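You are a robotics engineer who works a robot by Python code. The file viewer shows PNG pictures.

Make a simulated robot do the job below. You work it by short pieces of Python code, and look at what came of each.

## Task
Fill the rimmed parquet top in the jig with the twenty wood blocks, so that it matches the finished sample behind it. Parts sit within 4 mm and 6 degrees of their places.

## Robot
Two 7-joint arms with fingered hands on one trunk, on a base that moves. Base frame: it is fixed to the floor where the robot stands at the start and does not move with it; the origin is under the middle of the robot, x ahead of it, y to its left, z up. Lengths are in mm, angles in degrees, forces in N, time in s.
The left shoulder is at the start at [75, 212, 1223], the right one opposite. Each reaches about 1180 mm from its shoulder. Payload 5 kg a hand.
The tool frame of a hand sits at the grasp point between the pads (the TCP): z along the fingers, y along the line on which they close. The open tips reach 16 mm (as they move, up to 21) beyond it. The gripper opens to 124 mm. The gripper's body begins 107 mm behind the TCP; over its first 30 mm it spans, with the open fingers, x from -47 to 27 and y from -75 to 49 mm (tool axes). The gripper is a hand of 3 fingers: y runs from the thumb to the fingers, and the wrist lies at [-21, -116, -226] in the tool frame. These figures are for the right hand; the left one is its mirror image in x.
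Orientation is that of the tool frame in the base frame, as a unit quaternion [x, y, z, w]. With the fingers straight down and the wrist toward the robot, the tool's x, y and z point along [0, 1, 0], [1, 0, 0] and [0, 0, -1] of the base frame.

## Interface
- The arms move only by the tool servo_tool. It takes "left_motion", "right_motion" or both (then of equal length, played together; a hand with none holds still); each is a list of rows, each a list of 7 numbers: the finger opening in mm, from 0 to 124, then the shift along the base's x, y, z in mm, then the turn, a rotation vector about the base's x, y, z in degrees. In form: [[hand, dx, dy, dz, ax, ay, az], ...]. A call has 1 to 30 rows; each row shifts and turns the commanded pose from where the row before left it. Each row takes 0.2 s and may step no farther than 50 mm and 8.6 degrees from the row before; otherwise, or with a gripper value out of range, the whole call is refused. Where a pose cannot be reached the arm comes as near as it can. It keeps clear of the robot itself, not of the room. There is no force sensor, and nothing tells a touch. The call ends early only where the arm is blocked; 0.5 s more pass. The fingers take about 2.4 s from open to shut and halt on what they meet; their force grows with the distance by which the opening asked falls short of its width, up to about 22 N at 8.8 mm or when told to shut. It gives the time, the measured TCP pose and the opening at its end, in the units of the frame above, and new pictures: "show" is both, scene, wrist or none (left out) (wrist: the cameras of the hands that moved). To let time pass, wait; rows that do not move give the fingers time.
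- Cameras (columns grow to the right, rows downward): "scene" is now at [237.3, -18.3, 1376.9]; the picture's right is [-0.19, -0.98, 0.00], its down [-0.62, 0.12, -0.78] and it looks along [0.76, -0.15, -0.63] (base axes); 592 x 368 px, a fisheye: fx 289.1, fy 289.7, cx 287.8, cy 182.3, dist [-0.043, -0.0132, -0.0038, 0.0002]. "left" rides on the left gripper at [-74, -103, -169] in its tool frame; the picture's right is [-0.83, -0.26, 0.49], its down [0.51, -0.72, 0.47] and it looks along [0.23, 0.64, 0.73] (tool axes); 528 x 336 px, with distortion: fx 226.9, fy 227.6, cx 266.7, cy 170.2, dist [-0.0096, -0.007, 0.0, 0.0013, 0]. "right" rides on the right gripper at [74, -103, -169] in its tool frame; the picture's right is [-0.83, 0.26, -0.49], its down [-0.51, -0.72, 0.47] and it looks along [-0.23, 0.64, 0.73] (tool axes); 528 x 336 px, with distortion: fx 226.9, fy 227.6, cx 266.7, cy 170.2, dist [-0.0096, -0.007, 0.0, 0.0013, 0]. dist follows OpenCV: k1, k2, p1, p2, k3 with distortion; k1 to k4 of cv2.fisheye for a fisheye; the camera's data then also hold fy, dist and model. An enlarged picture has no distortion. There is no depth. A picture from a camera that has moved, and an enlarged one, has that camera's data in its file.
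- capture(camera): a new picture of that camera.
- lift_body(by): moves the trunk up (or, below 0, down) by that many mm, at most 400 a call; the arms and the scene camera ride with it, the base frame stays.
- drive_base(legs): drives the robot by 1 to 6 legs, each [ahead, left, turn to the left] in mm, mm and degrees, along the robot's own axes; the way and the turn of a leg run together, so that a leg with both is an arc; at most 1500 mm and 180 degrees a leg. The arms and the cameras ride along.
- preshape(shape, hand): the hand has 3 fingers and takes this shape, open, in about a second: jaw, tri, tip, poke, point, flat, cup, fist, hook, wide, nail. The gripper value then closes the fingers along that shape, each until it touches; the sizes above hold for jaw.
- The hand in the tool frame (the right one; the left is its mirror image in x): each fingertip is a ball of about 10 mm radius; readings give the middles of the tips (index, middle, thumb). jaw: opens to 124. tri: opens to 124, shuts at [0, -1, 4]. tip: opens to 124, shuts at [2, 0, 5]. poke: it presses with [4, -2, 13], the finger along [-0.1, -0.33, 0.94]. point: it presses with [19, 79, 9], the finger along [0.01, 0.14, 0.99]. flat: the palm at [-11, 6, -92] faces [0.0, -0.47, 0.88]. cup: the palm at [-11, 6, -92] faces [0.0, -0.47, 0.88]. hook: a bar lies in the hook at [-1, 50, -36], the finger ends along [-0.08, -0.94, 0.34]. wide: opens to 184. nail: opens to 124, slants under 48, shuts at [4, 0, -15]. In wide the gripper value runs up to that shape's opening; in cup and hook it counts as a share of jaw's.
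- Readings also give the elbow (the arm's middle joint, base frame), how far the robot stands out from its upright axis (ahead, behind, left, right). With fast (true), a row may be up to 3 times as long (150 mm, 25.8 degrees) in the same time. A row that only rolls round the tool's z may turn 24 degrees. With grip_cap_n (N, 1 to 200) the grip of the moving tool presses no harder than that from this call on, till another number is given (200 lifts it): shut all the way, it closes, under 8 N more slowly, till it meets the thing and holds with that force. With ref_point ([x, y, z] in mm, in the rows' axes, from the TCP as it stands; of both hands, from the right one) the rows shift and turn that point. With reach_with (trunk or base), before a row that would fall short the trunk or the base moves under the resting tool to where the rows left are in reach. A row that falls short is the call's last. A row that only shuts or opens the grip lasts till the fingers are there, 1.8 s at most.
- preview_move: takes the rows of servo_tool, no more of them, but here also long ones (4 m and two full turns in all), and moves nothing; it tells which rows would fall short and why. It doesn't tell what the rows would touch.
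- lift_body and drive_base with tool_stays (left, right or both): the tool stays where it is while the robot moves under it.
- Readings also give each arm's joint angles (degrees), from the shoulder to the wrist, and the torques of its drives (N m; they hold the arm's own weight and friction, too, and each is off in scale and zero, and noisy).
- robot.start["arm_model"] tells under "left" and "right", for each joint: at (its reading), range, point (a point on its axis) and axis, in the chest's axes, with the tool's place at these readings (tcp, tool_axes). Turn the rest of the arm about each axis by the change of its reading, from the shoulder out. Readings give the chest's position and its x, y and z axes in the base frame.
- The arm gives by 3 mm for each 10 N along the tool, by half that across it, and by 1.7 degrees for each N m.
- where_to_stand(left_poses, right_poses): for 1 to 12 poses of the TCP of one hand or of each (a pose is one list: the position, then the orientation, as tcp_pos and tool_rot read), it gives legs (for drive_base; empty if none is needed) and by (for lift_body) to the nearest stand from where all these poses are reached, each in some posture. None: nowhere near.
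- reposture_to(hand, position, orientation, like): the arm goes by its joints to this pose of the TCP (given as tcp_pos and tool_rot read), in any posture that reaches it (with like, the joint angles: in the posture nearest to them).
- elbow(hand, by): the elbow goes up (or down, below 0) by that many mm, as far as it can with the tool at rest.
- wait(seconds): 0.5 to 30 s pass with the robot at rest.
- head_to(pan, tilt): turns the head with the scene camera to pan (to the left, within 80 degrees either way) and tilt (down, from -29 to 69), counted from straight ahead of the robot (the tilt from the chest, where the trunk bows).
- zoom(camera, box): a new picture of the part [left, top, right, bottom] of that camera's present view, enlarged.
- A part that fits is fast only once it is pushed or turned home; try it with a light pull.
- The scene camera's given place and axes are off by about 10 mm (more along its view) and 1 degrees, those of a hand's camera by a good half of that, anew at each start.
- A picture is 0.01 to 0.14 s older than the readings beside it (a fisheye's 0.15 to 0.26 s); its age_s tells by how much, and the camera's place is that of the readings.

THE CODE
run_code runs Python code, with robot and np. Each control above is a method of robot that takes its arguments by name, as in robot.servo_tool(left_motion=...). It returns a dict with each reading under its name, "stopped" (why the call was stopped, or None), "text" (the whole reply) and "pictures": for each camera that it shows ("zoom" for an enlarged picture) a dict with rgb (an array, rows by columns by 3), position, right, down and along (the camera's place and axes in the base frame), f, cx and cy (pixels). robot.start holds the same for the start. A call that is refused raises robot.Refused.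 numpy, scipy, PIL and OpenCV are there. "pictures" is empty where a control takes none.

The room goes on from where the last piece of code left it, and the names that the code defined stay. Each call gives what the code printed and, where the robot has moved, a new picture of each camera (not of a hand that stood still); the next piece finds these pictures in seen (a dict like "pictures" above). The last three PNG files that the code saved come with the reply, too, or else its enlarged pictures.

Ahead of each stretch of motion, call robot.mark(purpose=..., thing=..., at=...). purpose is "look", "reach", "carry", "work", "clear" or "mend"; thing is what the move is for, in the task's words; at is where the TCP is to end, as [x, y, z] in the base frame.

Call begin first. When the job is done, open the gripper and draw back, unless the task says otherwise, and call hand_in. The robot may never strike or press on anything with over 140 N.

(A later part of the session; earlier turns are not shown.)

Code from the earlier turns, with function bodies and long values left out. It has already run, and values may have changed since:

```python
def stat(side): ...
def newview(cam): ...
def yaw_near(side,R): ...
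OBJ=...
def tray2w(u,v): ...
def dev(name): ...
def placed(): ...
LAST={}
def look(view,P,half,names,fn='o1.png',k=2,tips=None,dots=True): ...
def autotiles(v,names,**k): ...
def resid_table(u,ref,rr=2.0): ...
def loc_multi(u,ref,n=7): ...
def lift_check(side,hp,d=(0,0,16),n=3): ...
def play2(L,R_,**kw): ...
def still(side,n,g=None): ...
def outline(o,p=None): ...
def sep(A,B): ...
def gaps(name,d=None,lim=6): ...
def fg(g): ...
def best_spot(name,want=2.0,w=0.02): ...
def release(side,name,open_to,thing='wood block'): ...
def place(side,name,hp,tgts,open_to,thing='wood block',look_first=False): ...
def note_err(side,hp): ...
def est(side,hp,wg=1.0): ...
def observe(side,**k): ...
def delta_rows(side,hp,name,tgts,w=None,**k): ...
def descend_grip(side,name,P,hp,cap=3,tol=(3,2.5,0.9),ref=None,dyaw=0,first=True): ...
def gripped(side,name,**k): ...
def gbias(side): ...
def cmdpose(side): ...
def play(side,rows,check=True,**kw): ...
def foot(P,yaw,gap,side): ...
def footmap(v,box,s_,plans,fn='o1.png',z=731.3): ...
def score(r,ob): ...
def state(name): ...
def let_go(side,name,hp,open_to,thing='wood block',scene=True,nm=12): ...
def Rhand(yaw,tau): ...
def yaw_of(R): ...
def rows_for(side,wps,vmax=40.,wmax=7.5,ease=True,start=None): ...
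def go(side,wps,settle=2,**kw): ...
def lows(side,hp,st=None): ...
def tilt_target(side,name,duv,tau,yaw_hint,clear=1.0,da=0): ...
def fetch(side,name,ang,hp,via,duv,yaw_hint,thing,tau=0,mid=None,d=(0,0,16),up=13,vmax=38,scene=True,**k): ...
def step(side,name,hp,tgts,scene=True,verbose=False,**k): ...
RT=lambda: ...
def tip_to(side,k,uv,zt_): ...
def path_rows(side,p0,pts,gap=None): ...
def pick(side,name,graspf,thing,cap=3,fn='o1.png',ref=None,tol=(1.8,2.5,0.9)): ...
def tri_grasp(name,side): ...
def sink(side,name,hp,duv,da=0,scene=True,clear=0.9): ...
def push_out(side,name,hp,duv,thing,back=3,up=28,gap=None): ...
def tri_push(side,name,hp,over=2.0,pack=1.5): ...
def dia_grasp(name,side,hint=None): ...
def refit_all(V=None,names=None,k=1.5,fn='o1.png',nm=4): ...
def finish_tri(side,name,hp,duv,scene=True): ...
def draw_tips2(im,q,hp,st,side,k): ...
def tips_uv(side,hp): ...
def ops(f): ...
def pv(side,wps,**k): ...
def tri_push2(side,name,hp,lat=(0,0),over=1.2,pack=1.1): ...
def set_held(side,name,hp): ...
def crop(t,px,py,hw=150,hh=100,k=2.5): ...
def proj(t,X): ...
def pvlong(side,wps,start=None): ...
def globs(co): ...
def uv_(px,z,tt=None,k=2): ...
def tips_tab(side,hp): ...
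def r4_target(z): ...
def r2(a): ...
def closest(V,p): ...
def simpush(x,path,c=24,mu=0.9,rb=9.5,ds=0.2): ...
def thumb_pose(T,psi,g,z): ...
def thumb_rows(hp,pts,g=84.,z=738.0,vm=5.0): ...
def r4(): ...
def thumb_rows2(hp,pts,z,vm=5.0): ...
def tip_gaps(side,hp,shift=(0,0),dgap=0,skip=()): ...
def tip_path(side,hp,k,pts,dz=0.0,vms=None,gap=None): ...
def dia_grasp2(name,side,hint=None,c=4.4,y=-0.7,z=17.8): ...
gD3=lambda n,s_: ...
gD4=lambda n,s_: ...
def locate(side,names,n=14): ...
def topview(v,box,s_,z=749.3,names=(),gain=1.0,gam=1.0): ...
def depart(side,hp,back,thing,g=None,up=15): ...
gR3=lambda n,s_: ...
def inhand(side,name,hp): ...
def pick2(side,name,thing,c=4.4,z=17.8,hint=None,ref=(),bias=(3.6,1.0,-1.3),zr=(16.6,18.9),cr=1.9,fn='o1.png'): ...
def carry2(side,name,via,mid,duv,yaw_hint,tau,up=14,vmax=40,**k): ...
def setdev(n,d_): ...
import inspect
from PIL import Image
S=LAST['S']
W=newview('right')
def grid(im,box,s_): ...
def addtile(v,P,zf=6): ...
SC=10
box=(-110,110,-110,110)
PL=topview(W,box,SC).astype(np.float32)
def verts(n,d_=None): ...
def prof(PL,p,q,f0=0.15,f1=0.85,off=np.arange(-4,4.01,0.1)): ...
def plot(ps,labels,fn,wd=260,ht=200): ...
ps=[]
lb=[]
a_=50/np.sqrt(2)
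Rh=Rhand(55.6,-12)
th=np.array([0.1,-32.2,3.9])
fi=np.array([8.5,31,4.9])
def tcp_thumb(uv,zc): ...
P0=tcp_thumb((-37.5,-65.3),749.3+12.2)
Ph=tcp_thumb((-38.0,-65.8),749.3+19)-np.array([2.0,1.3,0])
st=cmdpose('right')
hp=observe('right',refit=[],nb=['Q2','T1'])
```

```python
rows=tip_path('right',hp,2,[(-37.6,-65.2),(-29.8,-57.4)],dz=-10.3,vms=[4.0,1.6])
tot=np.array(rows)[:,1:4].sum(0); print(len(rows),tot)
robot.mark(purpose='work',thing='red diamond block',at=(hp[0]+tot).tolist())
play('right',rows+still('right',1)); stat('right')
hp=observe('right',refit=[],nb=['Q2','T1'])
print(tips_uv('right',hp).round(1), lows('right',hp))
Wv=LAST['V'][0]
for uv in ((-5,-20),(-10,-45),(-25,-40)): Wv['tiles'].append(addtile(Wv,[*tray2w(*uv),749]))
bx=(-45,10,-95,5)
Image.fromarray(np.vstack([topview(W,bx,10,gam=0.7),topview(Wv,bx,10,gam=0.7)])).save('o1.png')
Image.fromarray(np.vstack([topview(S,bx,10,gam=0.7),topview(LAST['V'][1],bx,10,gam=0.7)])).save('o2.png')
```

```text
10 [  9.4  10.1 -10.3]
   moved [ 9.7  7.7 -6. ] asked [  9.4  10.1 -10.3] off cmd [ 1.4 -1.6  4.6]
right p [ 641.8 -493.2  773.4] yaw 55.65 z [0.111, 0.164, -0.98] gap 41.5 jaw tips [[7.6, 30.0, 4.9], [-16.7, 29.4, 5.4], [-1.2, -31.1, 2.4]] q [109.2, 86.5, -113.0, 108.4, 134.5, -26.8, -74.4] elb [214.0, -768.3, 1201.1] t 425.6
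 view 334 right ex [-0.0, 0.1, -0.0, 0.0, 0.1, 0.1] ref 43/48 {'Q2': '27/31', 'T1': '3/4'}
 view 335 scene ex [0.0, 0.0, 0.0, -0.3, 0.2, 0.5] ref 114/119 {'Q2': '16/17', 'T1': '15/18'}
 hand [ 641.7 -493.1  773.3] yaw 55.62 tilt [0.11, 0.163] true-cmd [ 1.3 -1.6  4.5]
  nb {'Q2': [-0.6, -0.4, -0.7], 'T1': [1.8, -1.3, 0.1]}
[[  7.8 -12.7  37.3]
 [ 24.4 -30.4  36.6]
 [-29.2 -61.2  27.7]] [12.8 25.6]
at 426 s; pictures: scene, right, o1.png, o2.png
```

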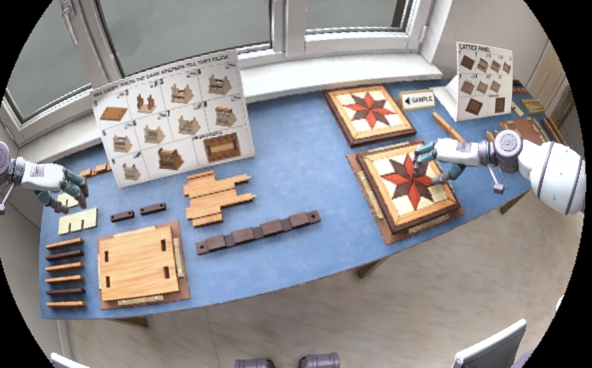

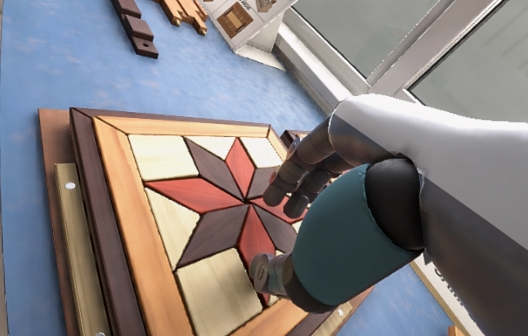

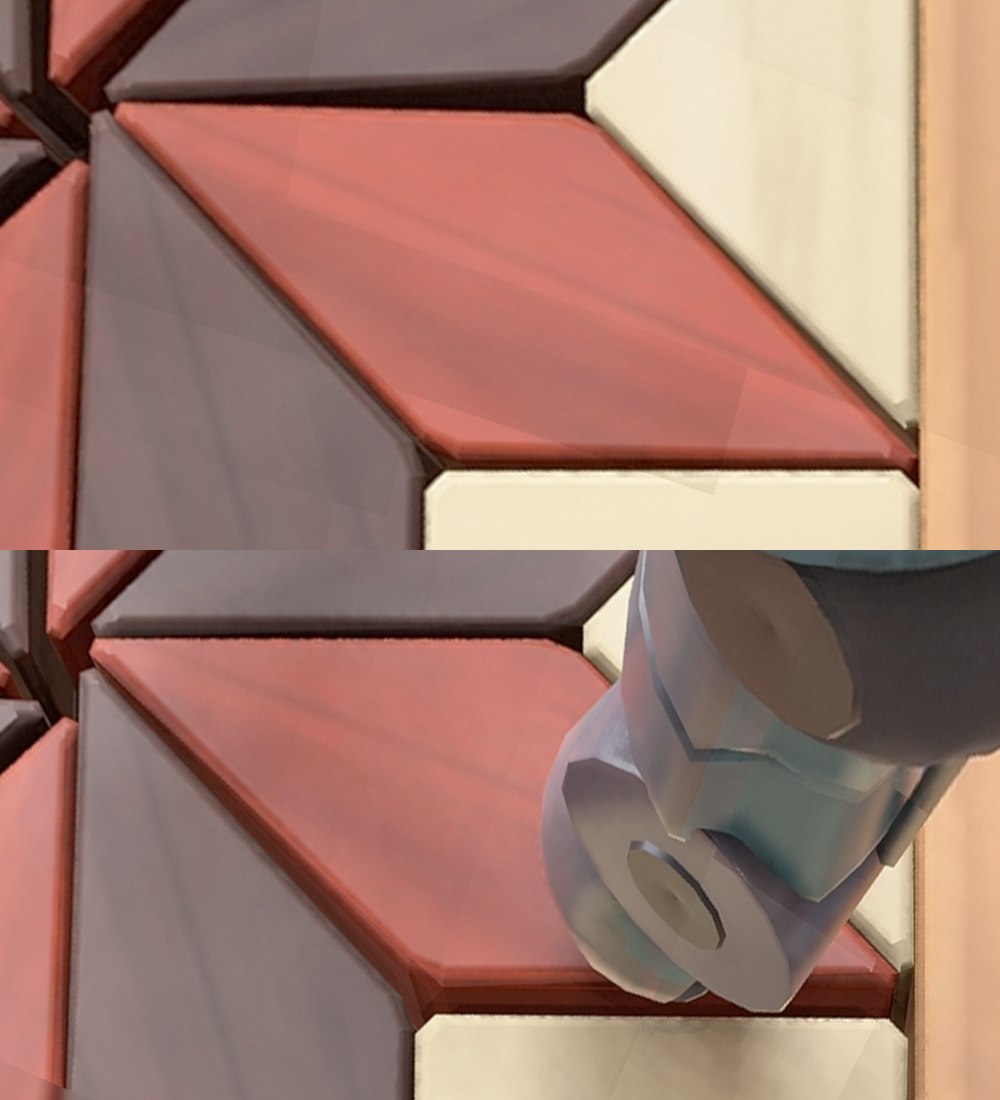

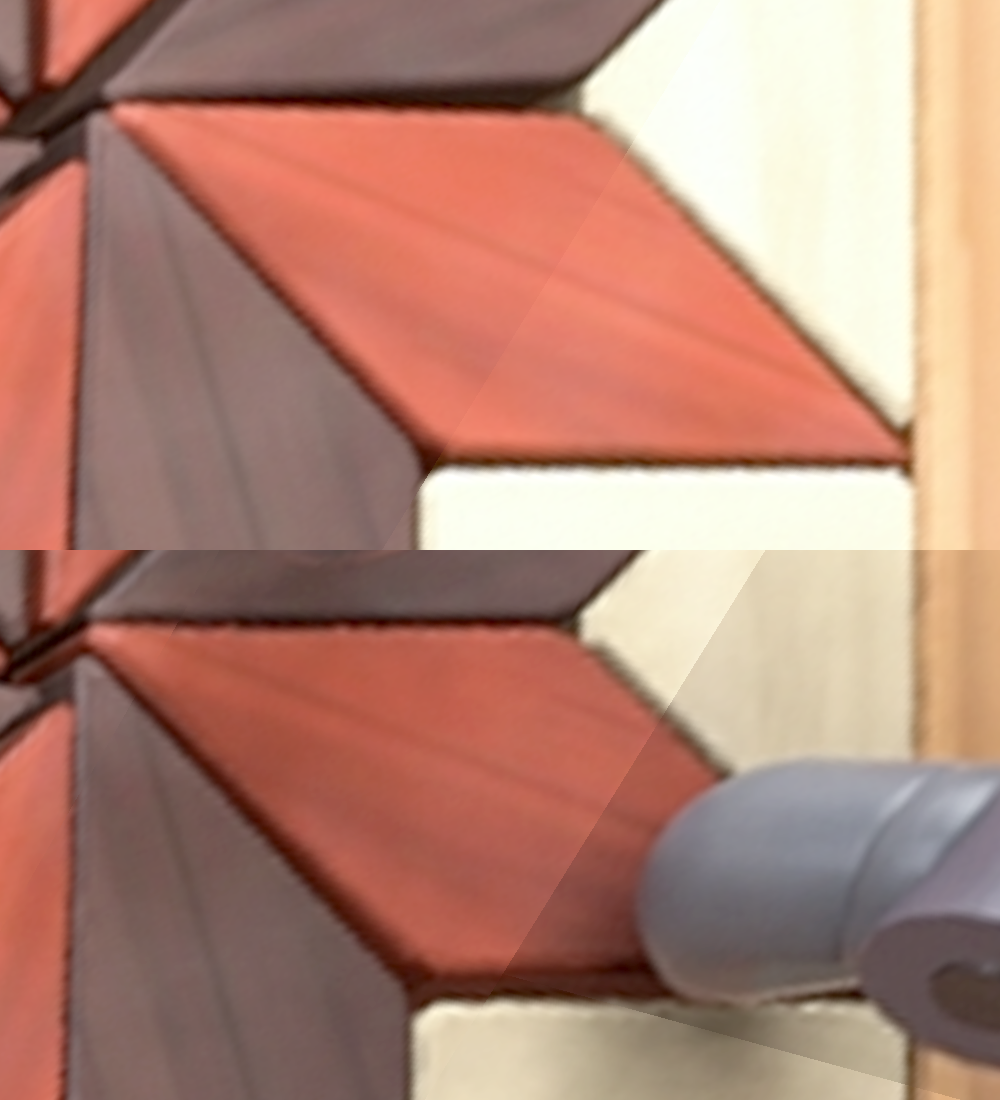

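```python
st=cmdpose('right'); Pe=np.array([630.,-600.,880.])
robot.mark(purpose='clear',thing='parquet top',at=Pe.tolist())
go('right',[(st[0]+[0,-0.5,22],55.6,41,-12),(st[0]+[-5,-26,70],55.6,54,-7),(Pe,55.6,70,0)],start=st,vmax=40)
stat('right')
setdev('R4',np.array([1.8,-1.3,0.3])); setdev('D4',np.array([1.9,-1.0,0.2])); setdev('T1',np.array([1.6,-1.3,0]))
refit_all(fn=None,nm=6)
S=LAST['S']
W=newview('right'); autotiles(W,['tray']+placed(),maxn=12)
obr=loc_multi(W,['tray','S1','S2','S3','S4','Q1','Q2','Q3','Q4','T1','T2','T3','T4']); print(len(obr),W['e0'])
for u_ in (-80,-40,0,40,80):
    for v_ in (-80,-40,0,40,80):
        W['tiles'].append(addtile(W,[*tray2w(u_,v_),749]))
PL=topview(W,box,SC).astype(np.float32)
Image.fromarray((255*(PL/255)**0.8).astype(np.uint8)).resize((1100,1100),Image.LANCZOS).save('o1.png')
for fn,ns in (('o2.png',('R4','D4','R2','D1')),('o3.png',('R1','D2','R3','D3'))):
    ps=[];lb=[]
    for n in ns:
        V_=verts(n)
        for i in range(4):
            pr,nv=prof(PL,V_[i],V_[(i+1)%4]); ps.append(pr); lb.append('%s n=(%.1f,%.1f)'%(n,*nv))
    plot(ps,lb,fn)
```

```text
moved [ -13.1 -105.5  106. ] asked [ -12.3 -108.9  111.4] off cmd [ 0.6  1.8 -0.8]
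right p [ 628.7 -598.7  879.4] yaw 55.56 z [0.009, 0.008, -1.0] gap 68.5 jaw tips [[9.4, 44.4, 5.0], [-16.6, 43.5, 5.1], [0.1, -46.2, 4.1]] q [114.2, 94.2, -100.7, 106.6, 118.0, -50.7, -57.8] elb [156.2, -770.0, 1216.2] t 427.7
tray moved [0.13, -0.14] 0.02 deg score 125/129
{'S1': [1.1, 0.1, -0.0], 'S2': [-0.5, 1.2, 0.3], 'S3': [0.2, -0.9, -0.1], 'S4': [-0.4, 1.2, 0.0], 'T1': [2.7, -1.2, -0.1], 'T2': [-1.7, 1.4, 0.2], 'T3': [1.4, 1.1, -0.1], 'T4': [-0.8, -2.5, 0.3], 'R1': [-2.0, 1.7, -0.6], 'R2': [1.2, -1.2, -1.9], 'R3': [-2.3, -1.2, -2.7], 'D1': [-1.8, 1.7, -0.4], 'D2': [-2.0, -0.1, -1.8], 'D3': [1.1, -1.7, -1.1], 'D4': [2.7, -2.5, -0.4], 'Q1': [1.6, -1.3, -0.6], 'Q2': [0.8, -0.4, -0.6], 'Q3': [1.5, 1.3, -0.2], 'Q4': [-1.1, 1.2, -0.1], 'R4': [2.6, -1.3, -0.1]}
507 [-0.   0.   0.   0.6 -0.4 -0.3]
at 428 s; pictures: scene, right, o1.png, o2.png, o3.png
```

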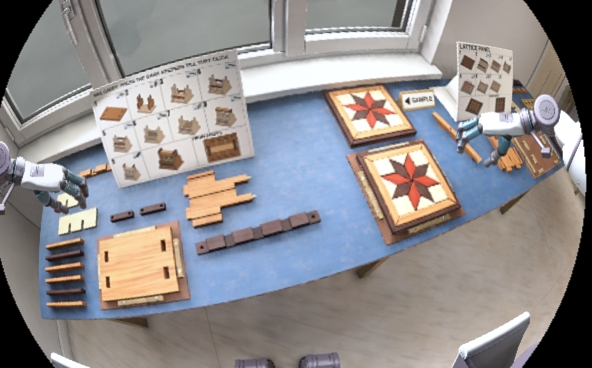

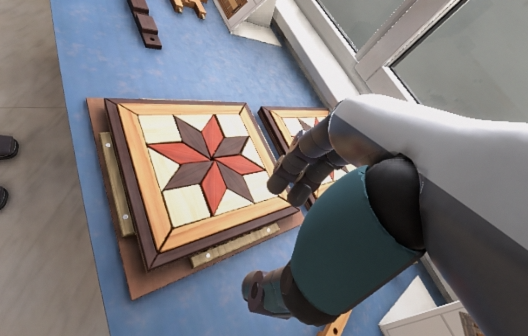

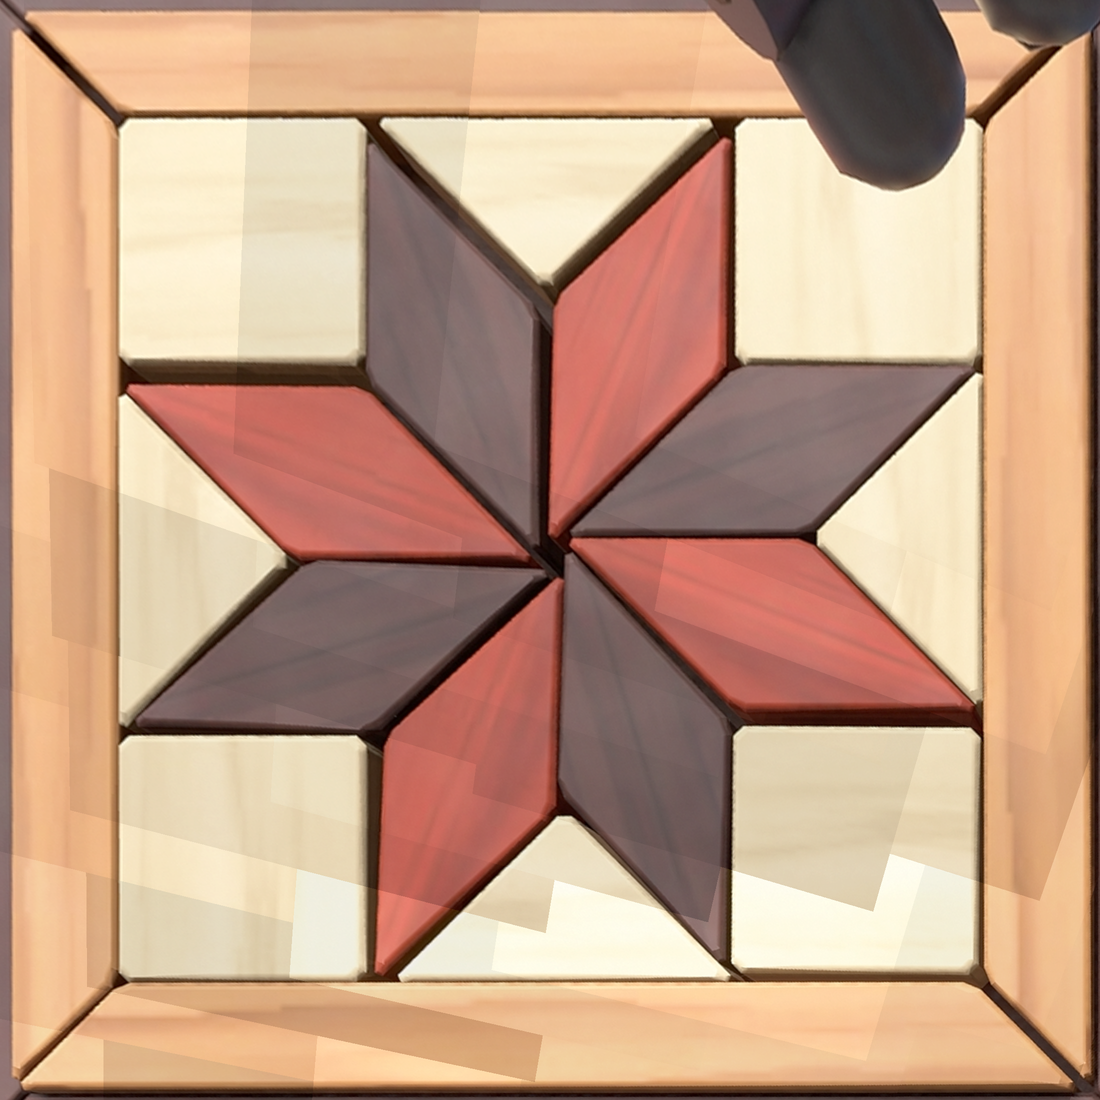

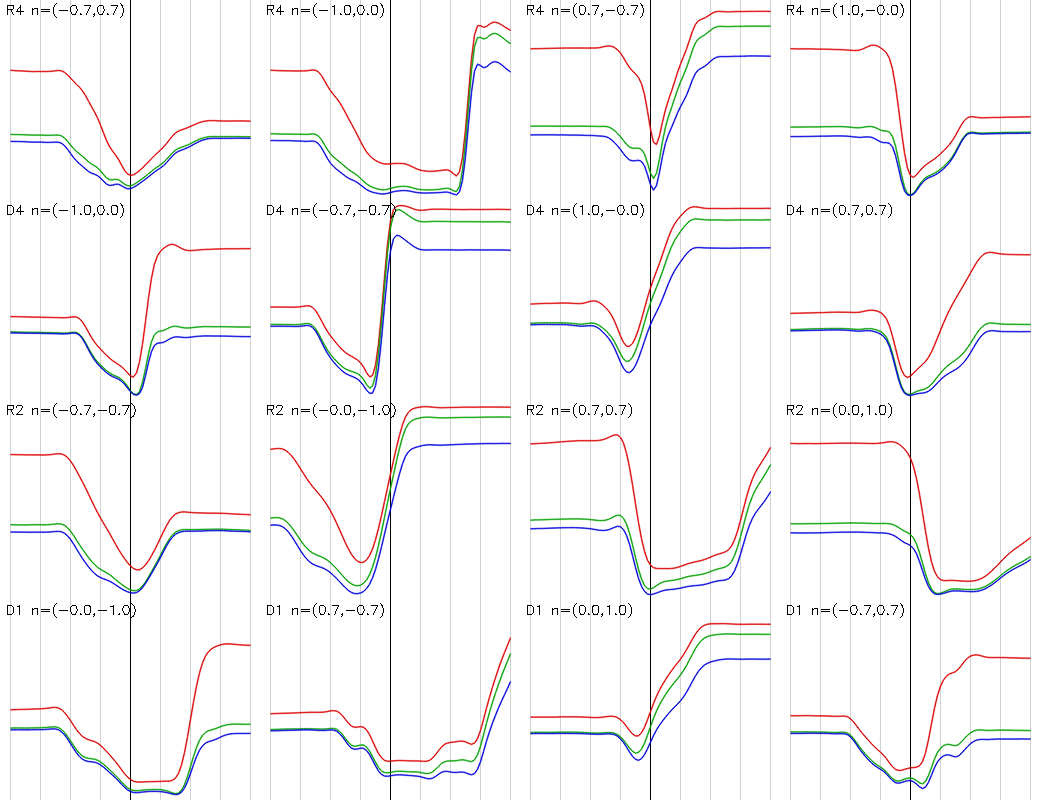

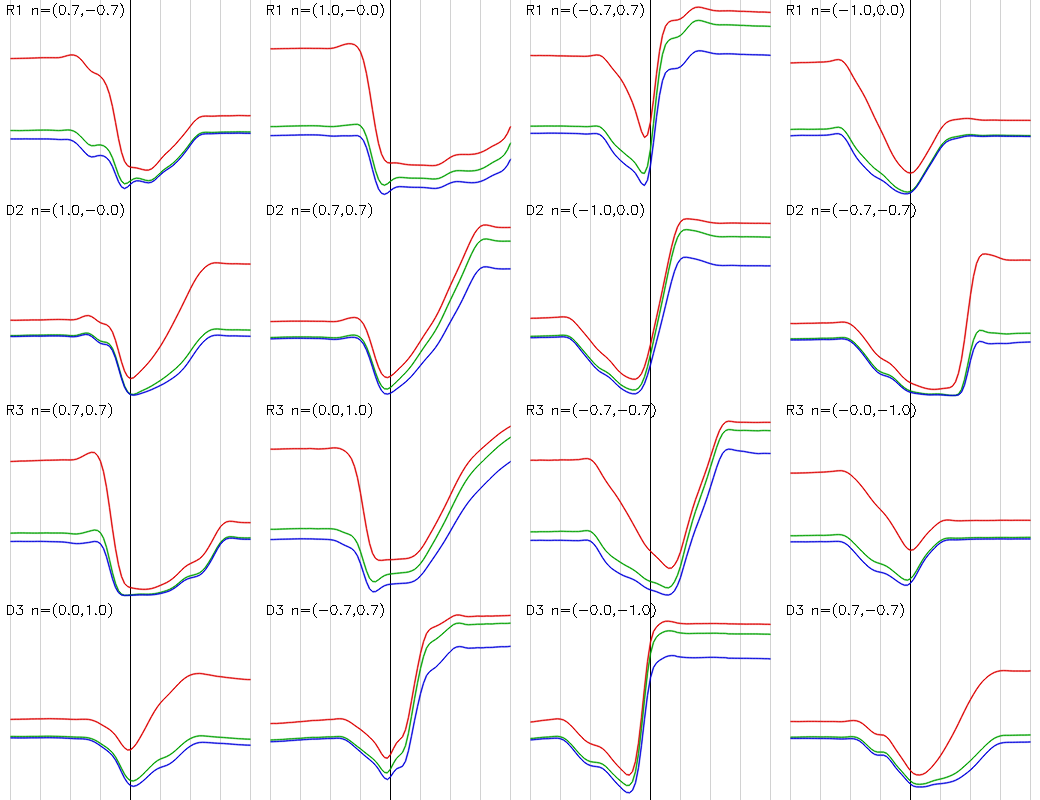

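```python
setdev('R4',np.array([2.8,-1.6,-0.1])); setdev('D4',np.array([2.3,-1.6,-0.3]))
# heights and tilts from the two cameras together
for n in placed():
    p0=OBJ[n]['p'].copy()
# plan views from both cameras should coincide if all tops are flush
A=topview(S,(-112,112,-112,112),2.4,gam=0.8); B=topview(W,(-112,112,-112,112),2.4,gam=0.8)
Image.fromarray(np.hstack([A,B])).save('o1.png')
r=robot.zoom(camera='scene',box=[300,75,500,255]); im=r['pictures']['zoom']['rgb']
Image.fromarray(im).resize((im.shape[1]*2,im.shape[0]*2),Image.BICUBIC).save('o2.png')
a0=robot.start['pictures']['scene']['rgb']; a1=robot.capture(camera='scene')['pictures']['scene']['rgb']
Image.fromarray(np.vstack([a0,a1])).resize((888,1104),Image.BICUBIC).save('o3.png')
print({n:(round(float(np.hypot(*dev(n)[:2])),1),round(float(dev(n)[2]),1)) for n in placed()}, len(placed()))
stat('right'); stat('left')
```

```text
{'S1': (1.1, -0.0), 'S2': (1.4, 0.3), 'S3': (1.0, -0.1), 'S4': (1.3, 0.0), 'T1': (3.0, -0.1), 'T2': (2.2, 0.2), 'T3': (1.8, -0.1), 'T4': (2.6, 0.3), 'R1': (2.7, -0.6), 'R2': (1.8, -1.9), 'R3': (2.6, -2.7), 'D1': (2.5, -0.4), 'D2': (2.0, -1.8), 'D3': (2.0, -1.1), 'D4': (2.8, -0.3), 'Q1': (2.0, -0.6), 'Q2': (0.9, -0.6), 'Q3': (2.0, -0.2), 'Q4': (1.6, -0.1), 'R4': (3.2, -0.1)} 20
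right p [ 628.7 -598.7  879.4] yaw 55.56 z [0.009, 0.008, -1.0] gap 68.5 jaw tips [[9.4, 44.4, 5.0], [-16.6, 43.5, 5.1], [0.1, -46.2, 4.1]] q [114.2, 94.2, -100.7, 106.6, 118.0, -50.7, -57.8] elb [156.2, -770.0, 1216.2] t 427.7
left p [559.7 418.2 870.4] yaw -70.19 z [-0.002, 0.002, -1.0] gap 41.6 jaw tips [[-8.4, 30.3, 4.7], [15.2, 28.7, 4.9], [0.0, -32.2, 4.7]] q [109.4, 97.7, -98.1, 112.5, 120.5, -56.2, -70.6] elb [121.5, 610.4, 1221.6] t 427.7
at 428 s; pictures: o1.png, o2.png, o3.png
```

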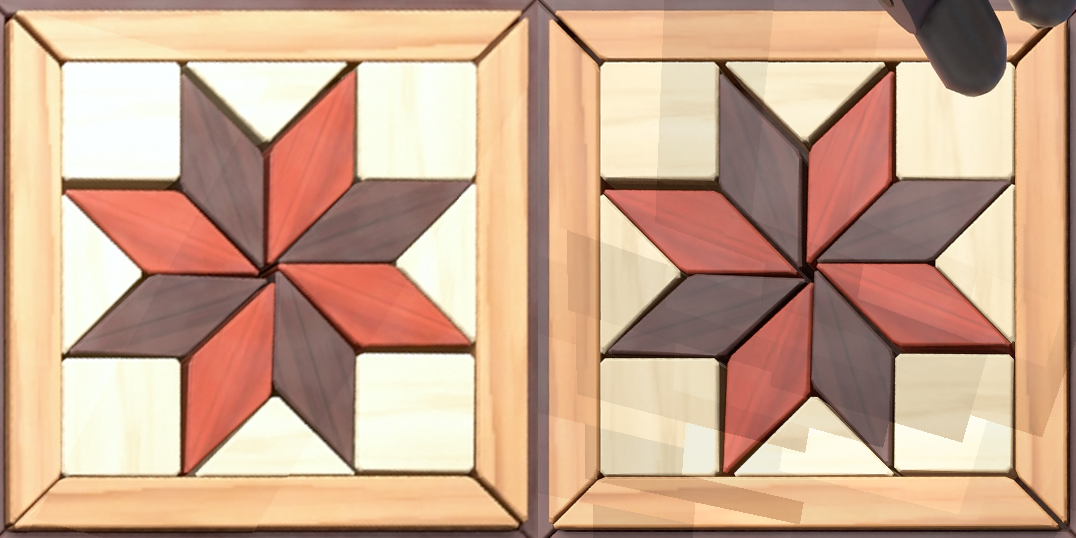

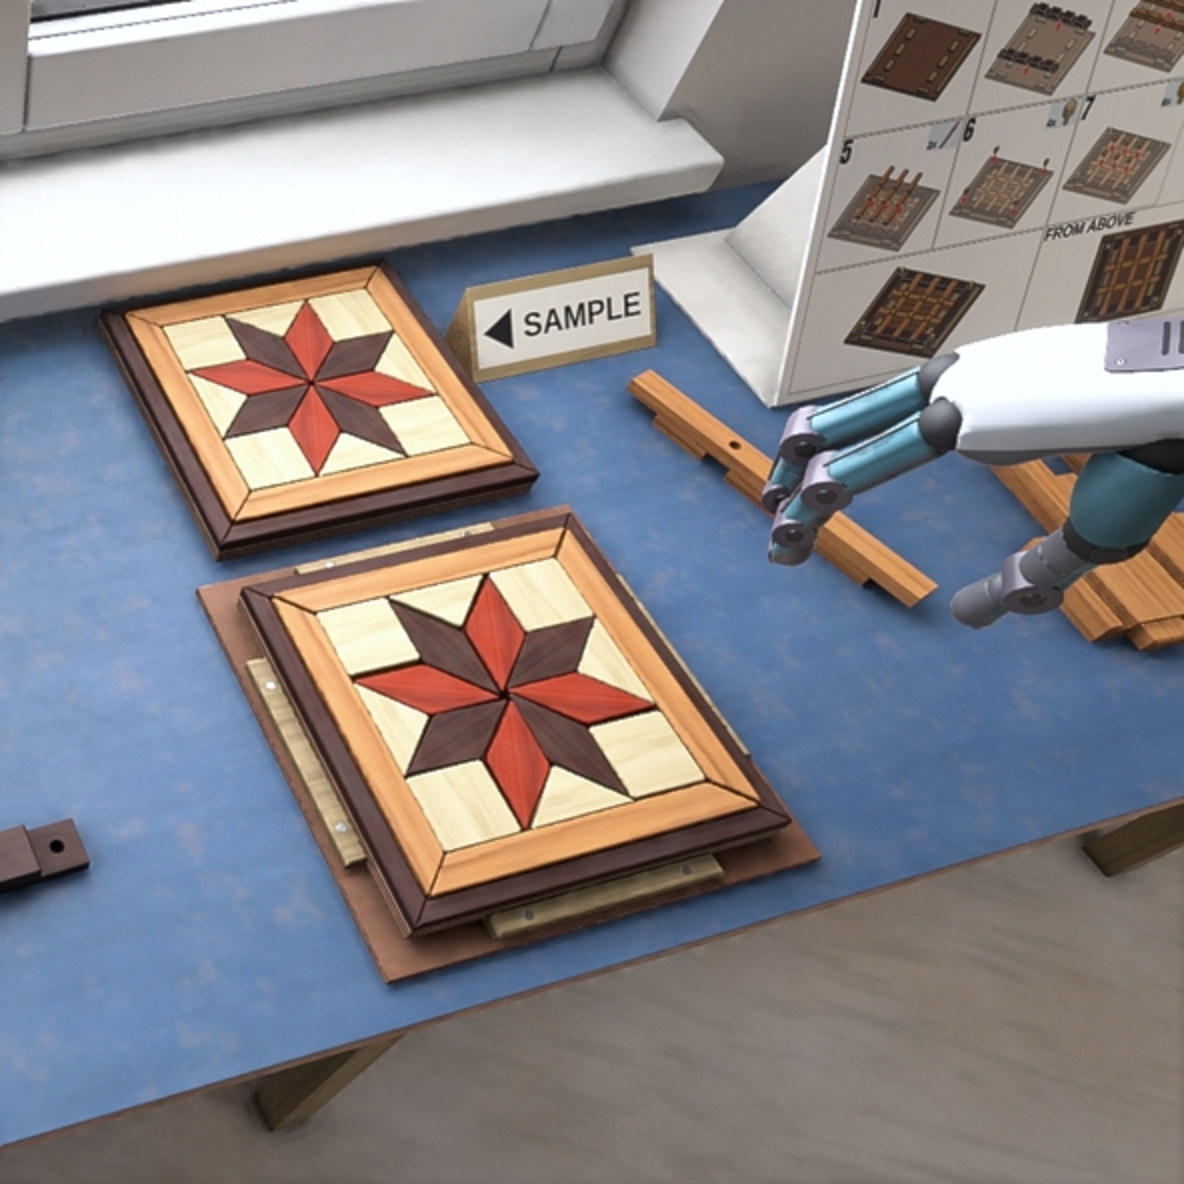

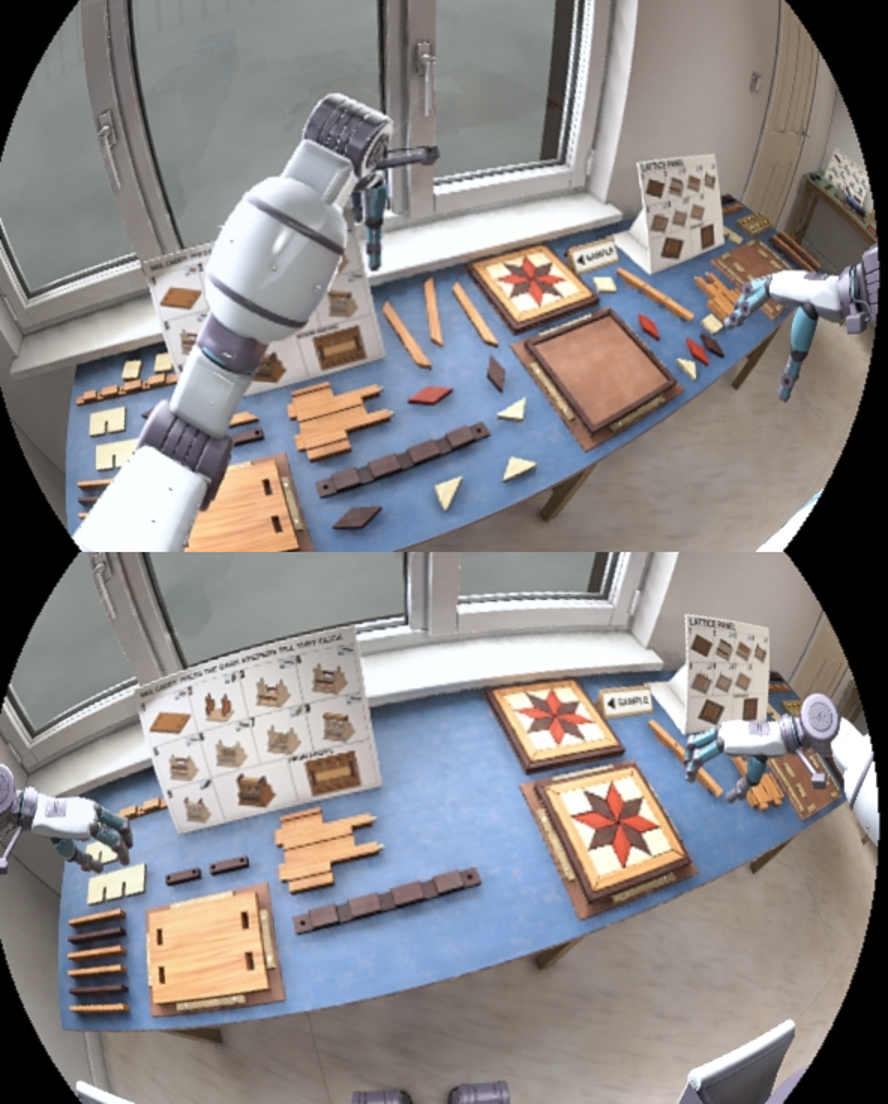

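Request:
hand_in()

```text
Handed in.
```

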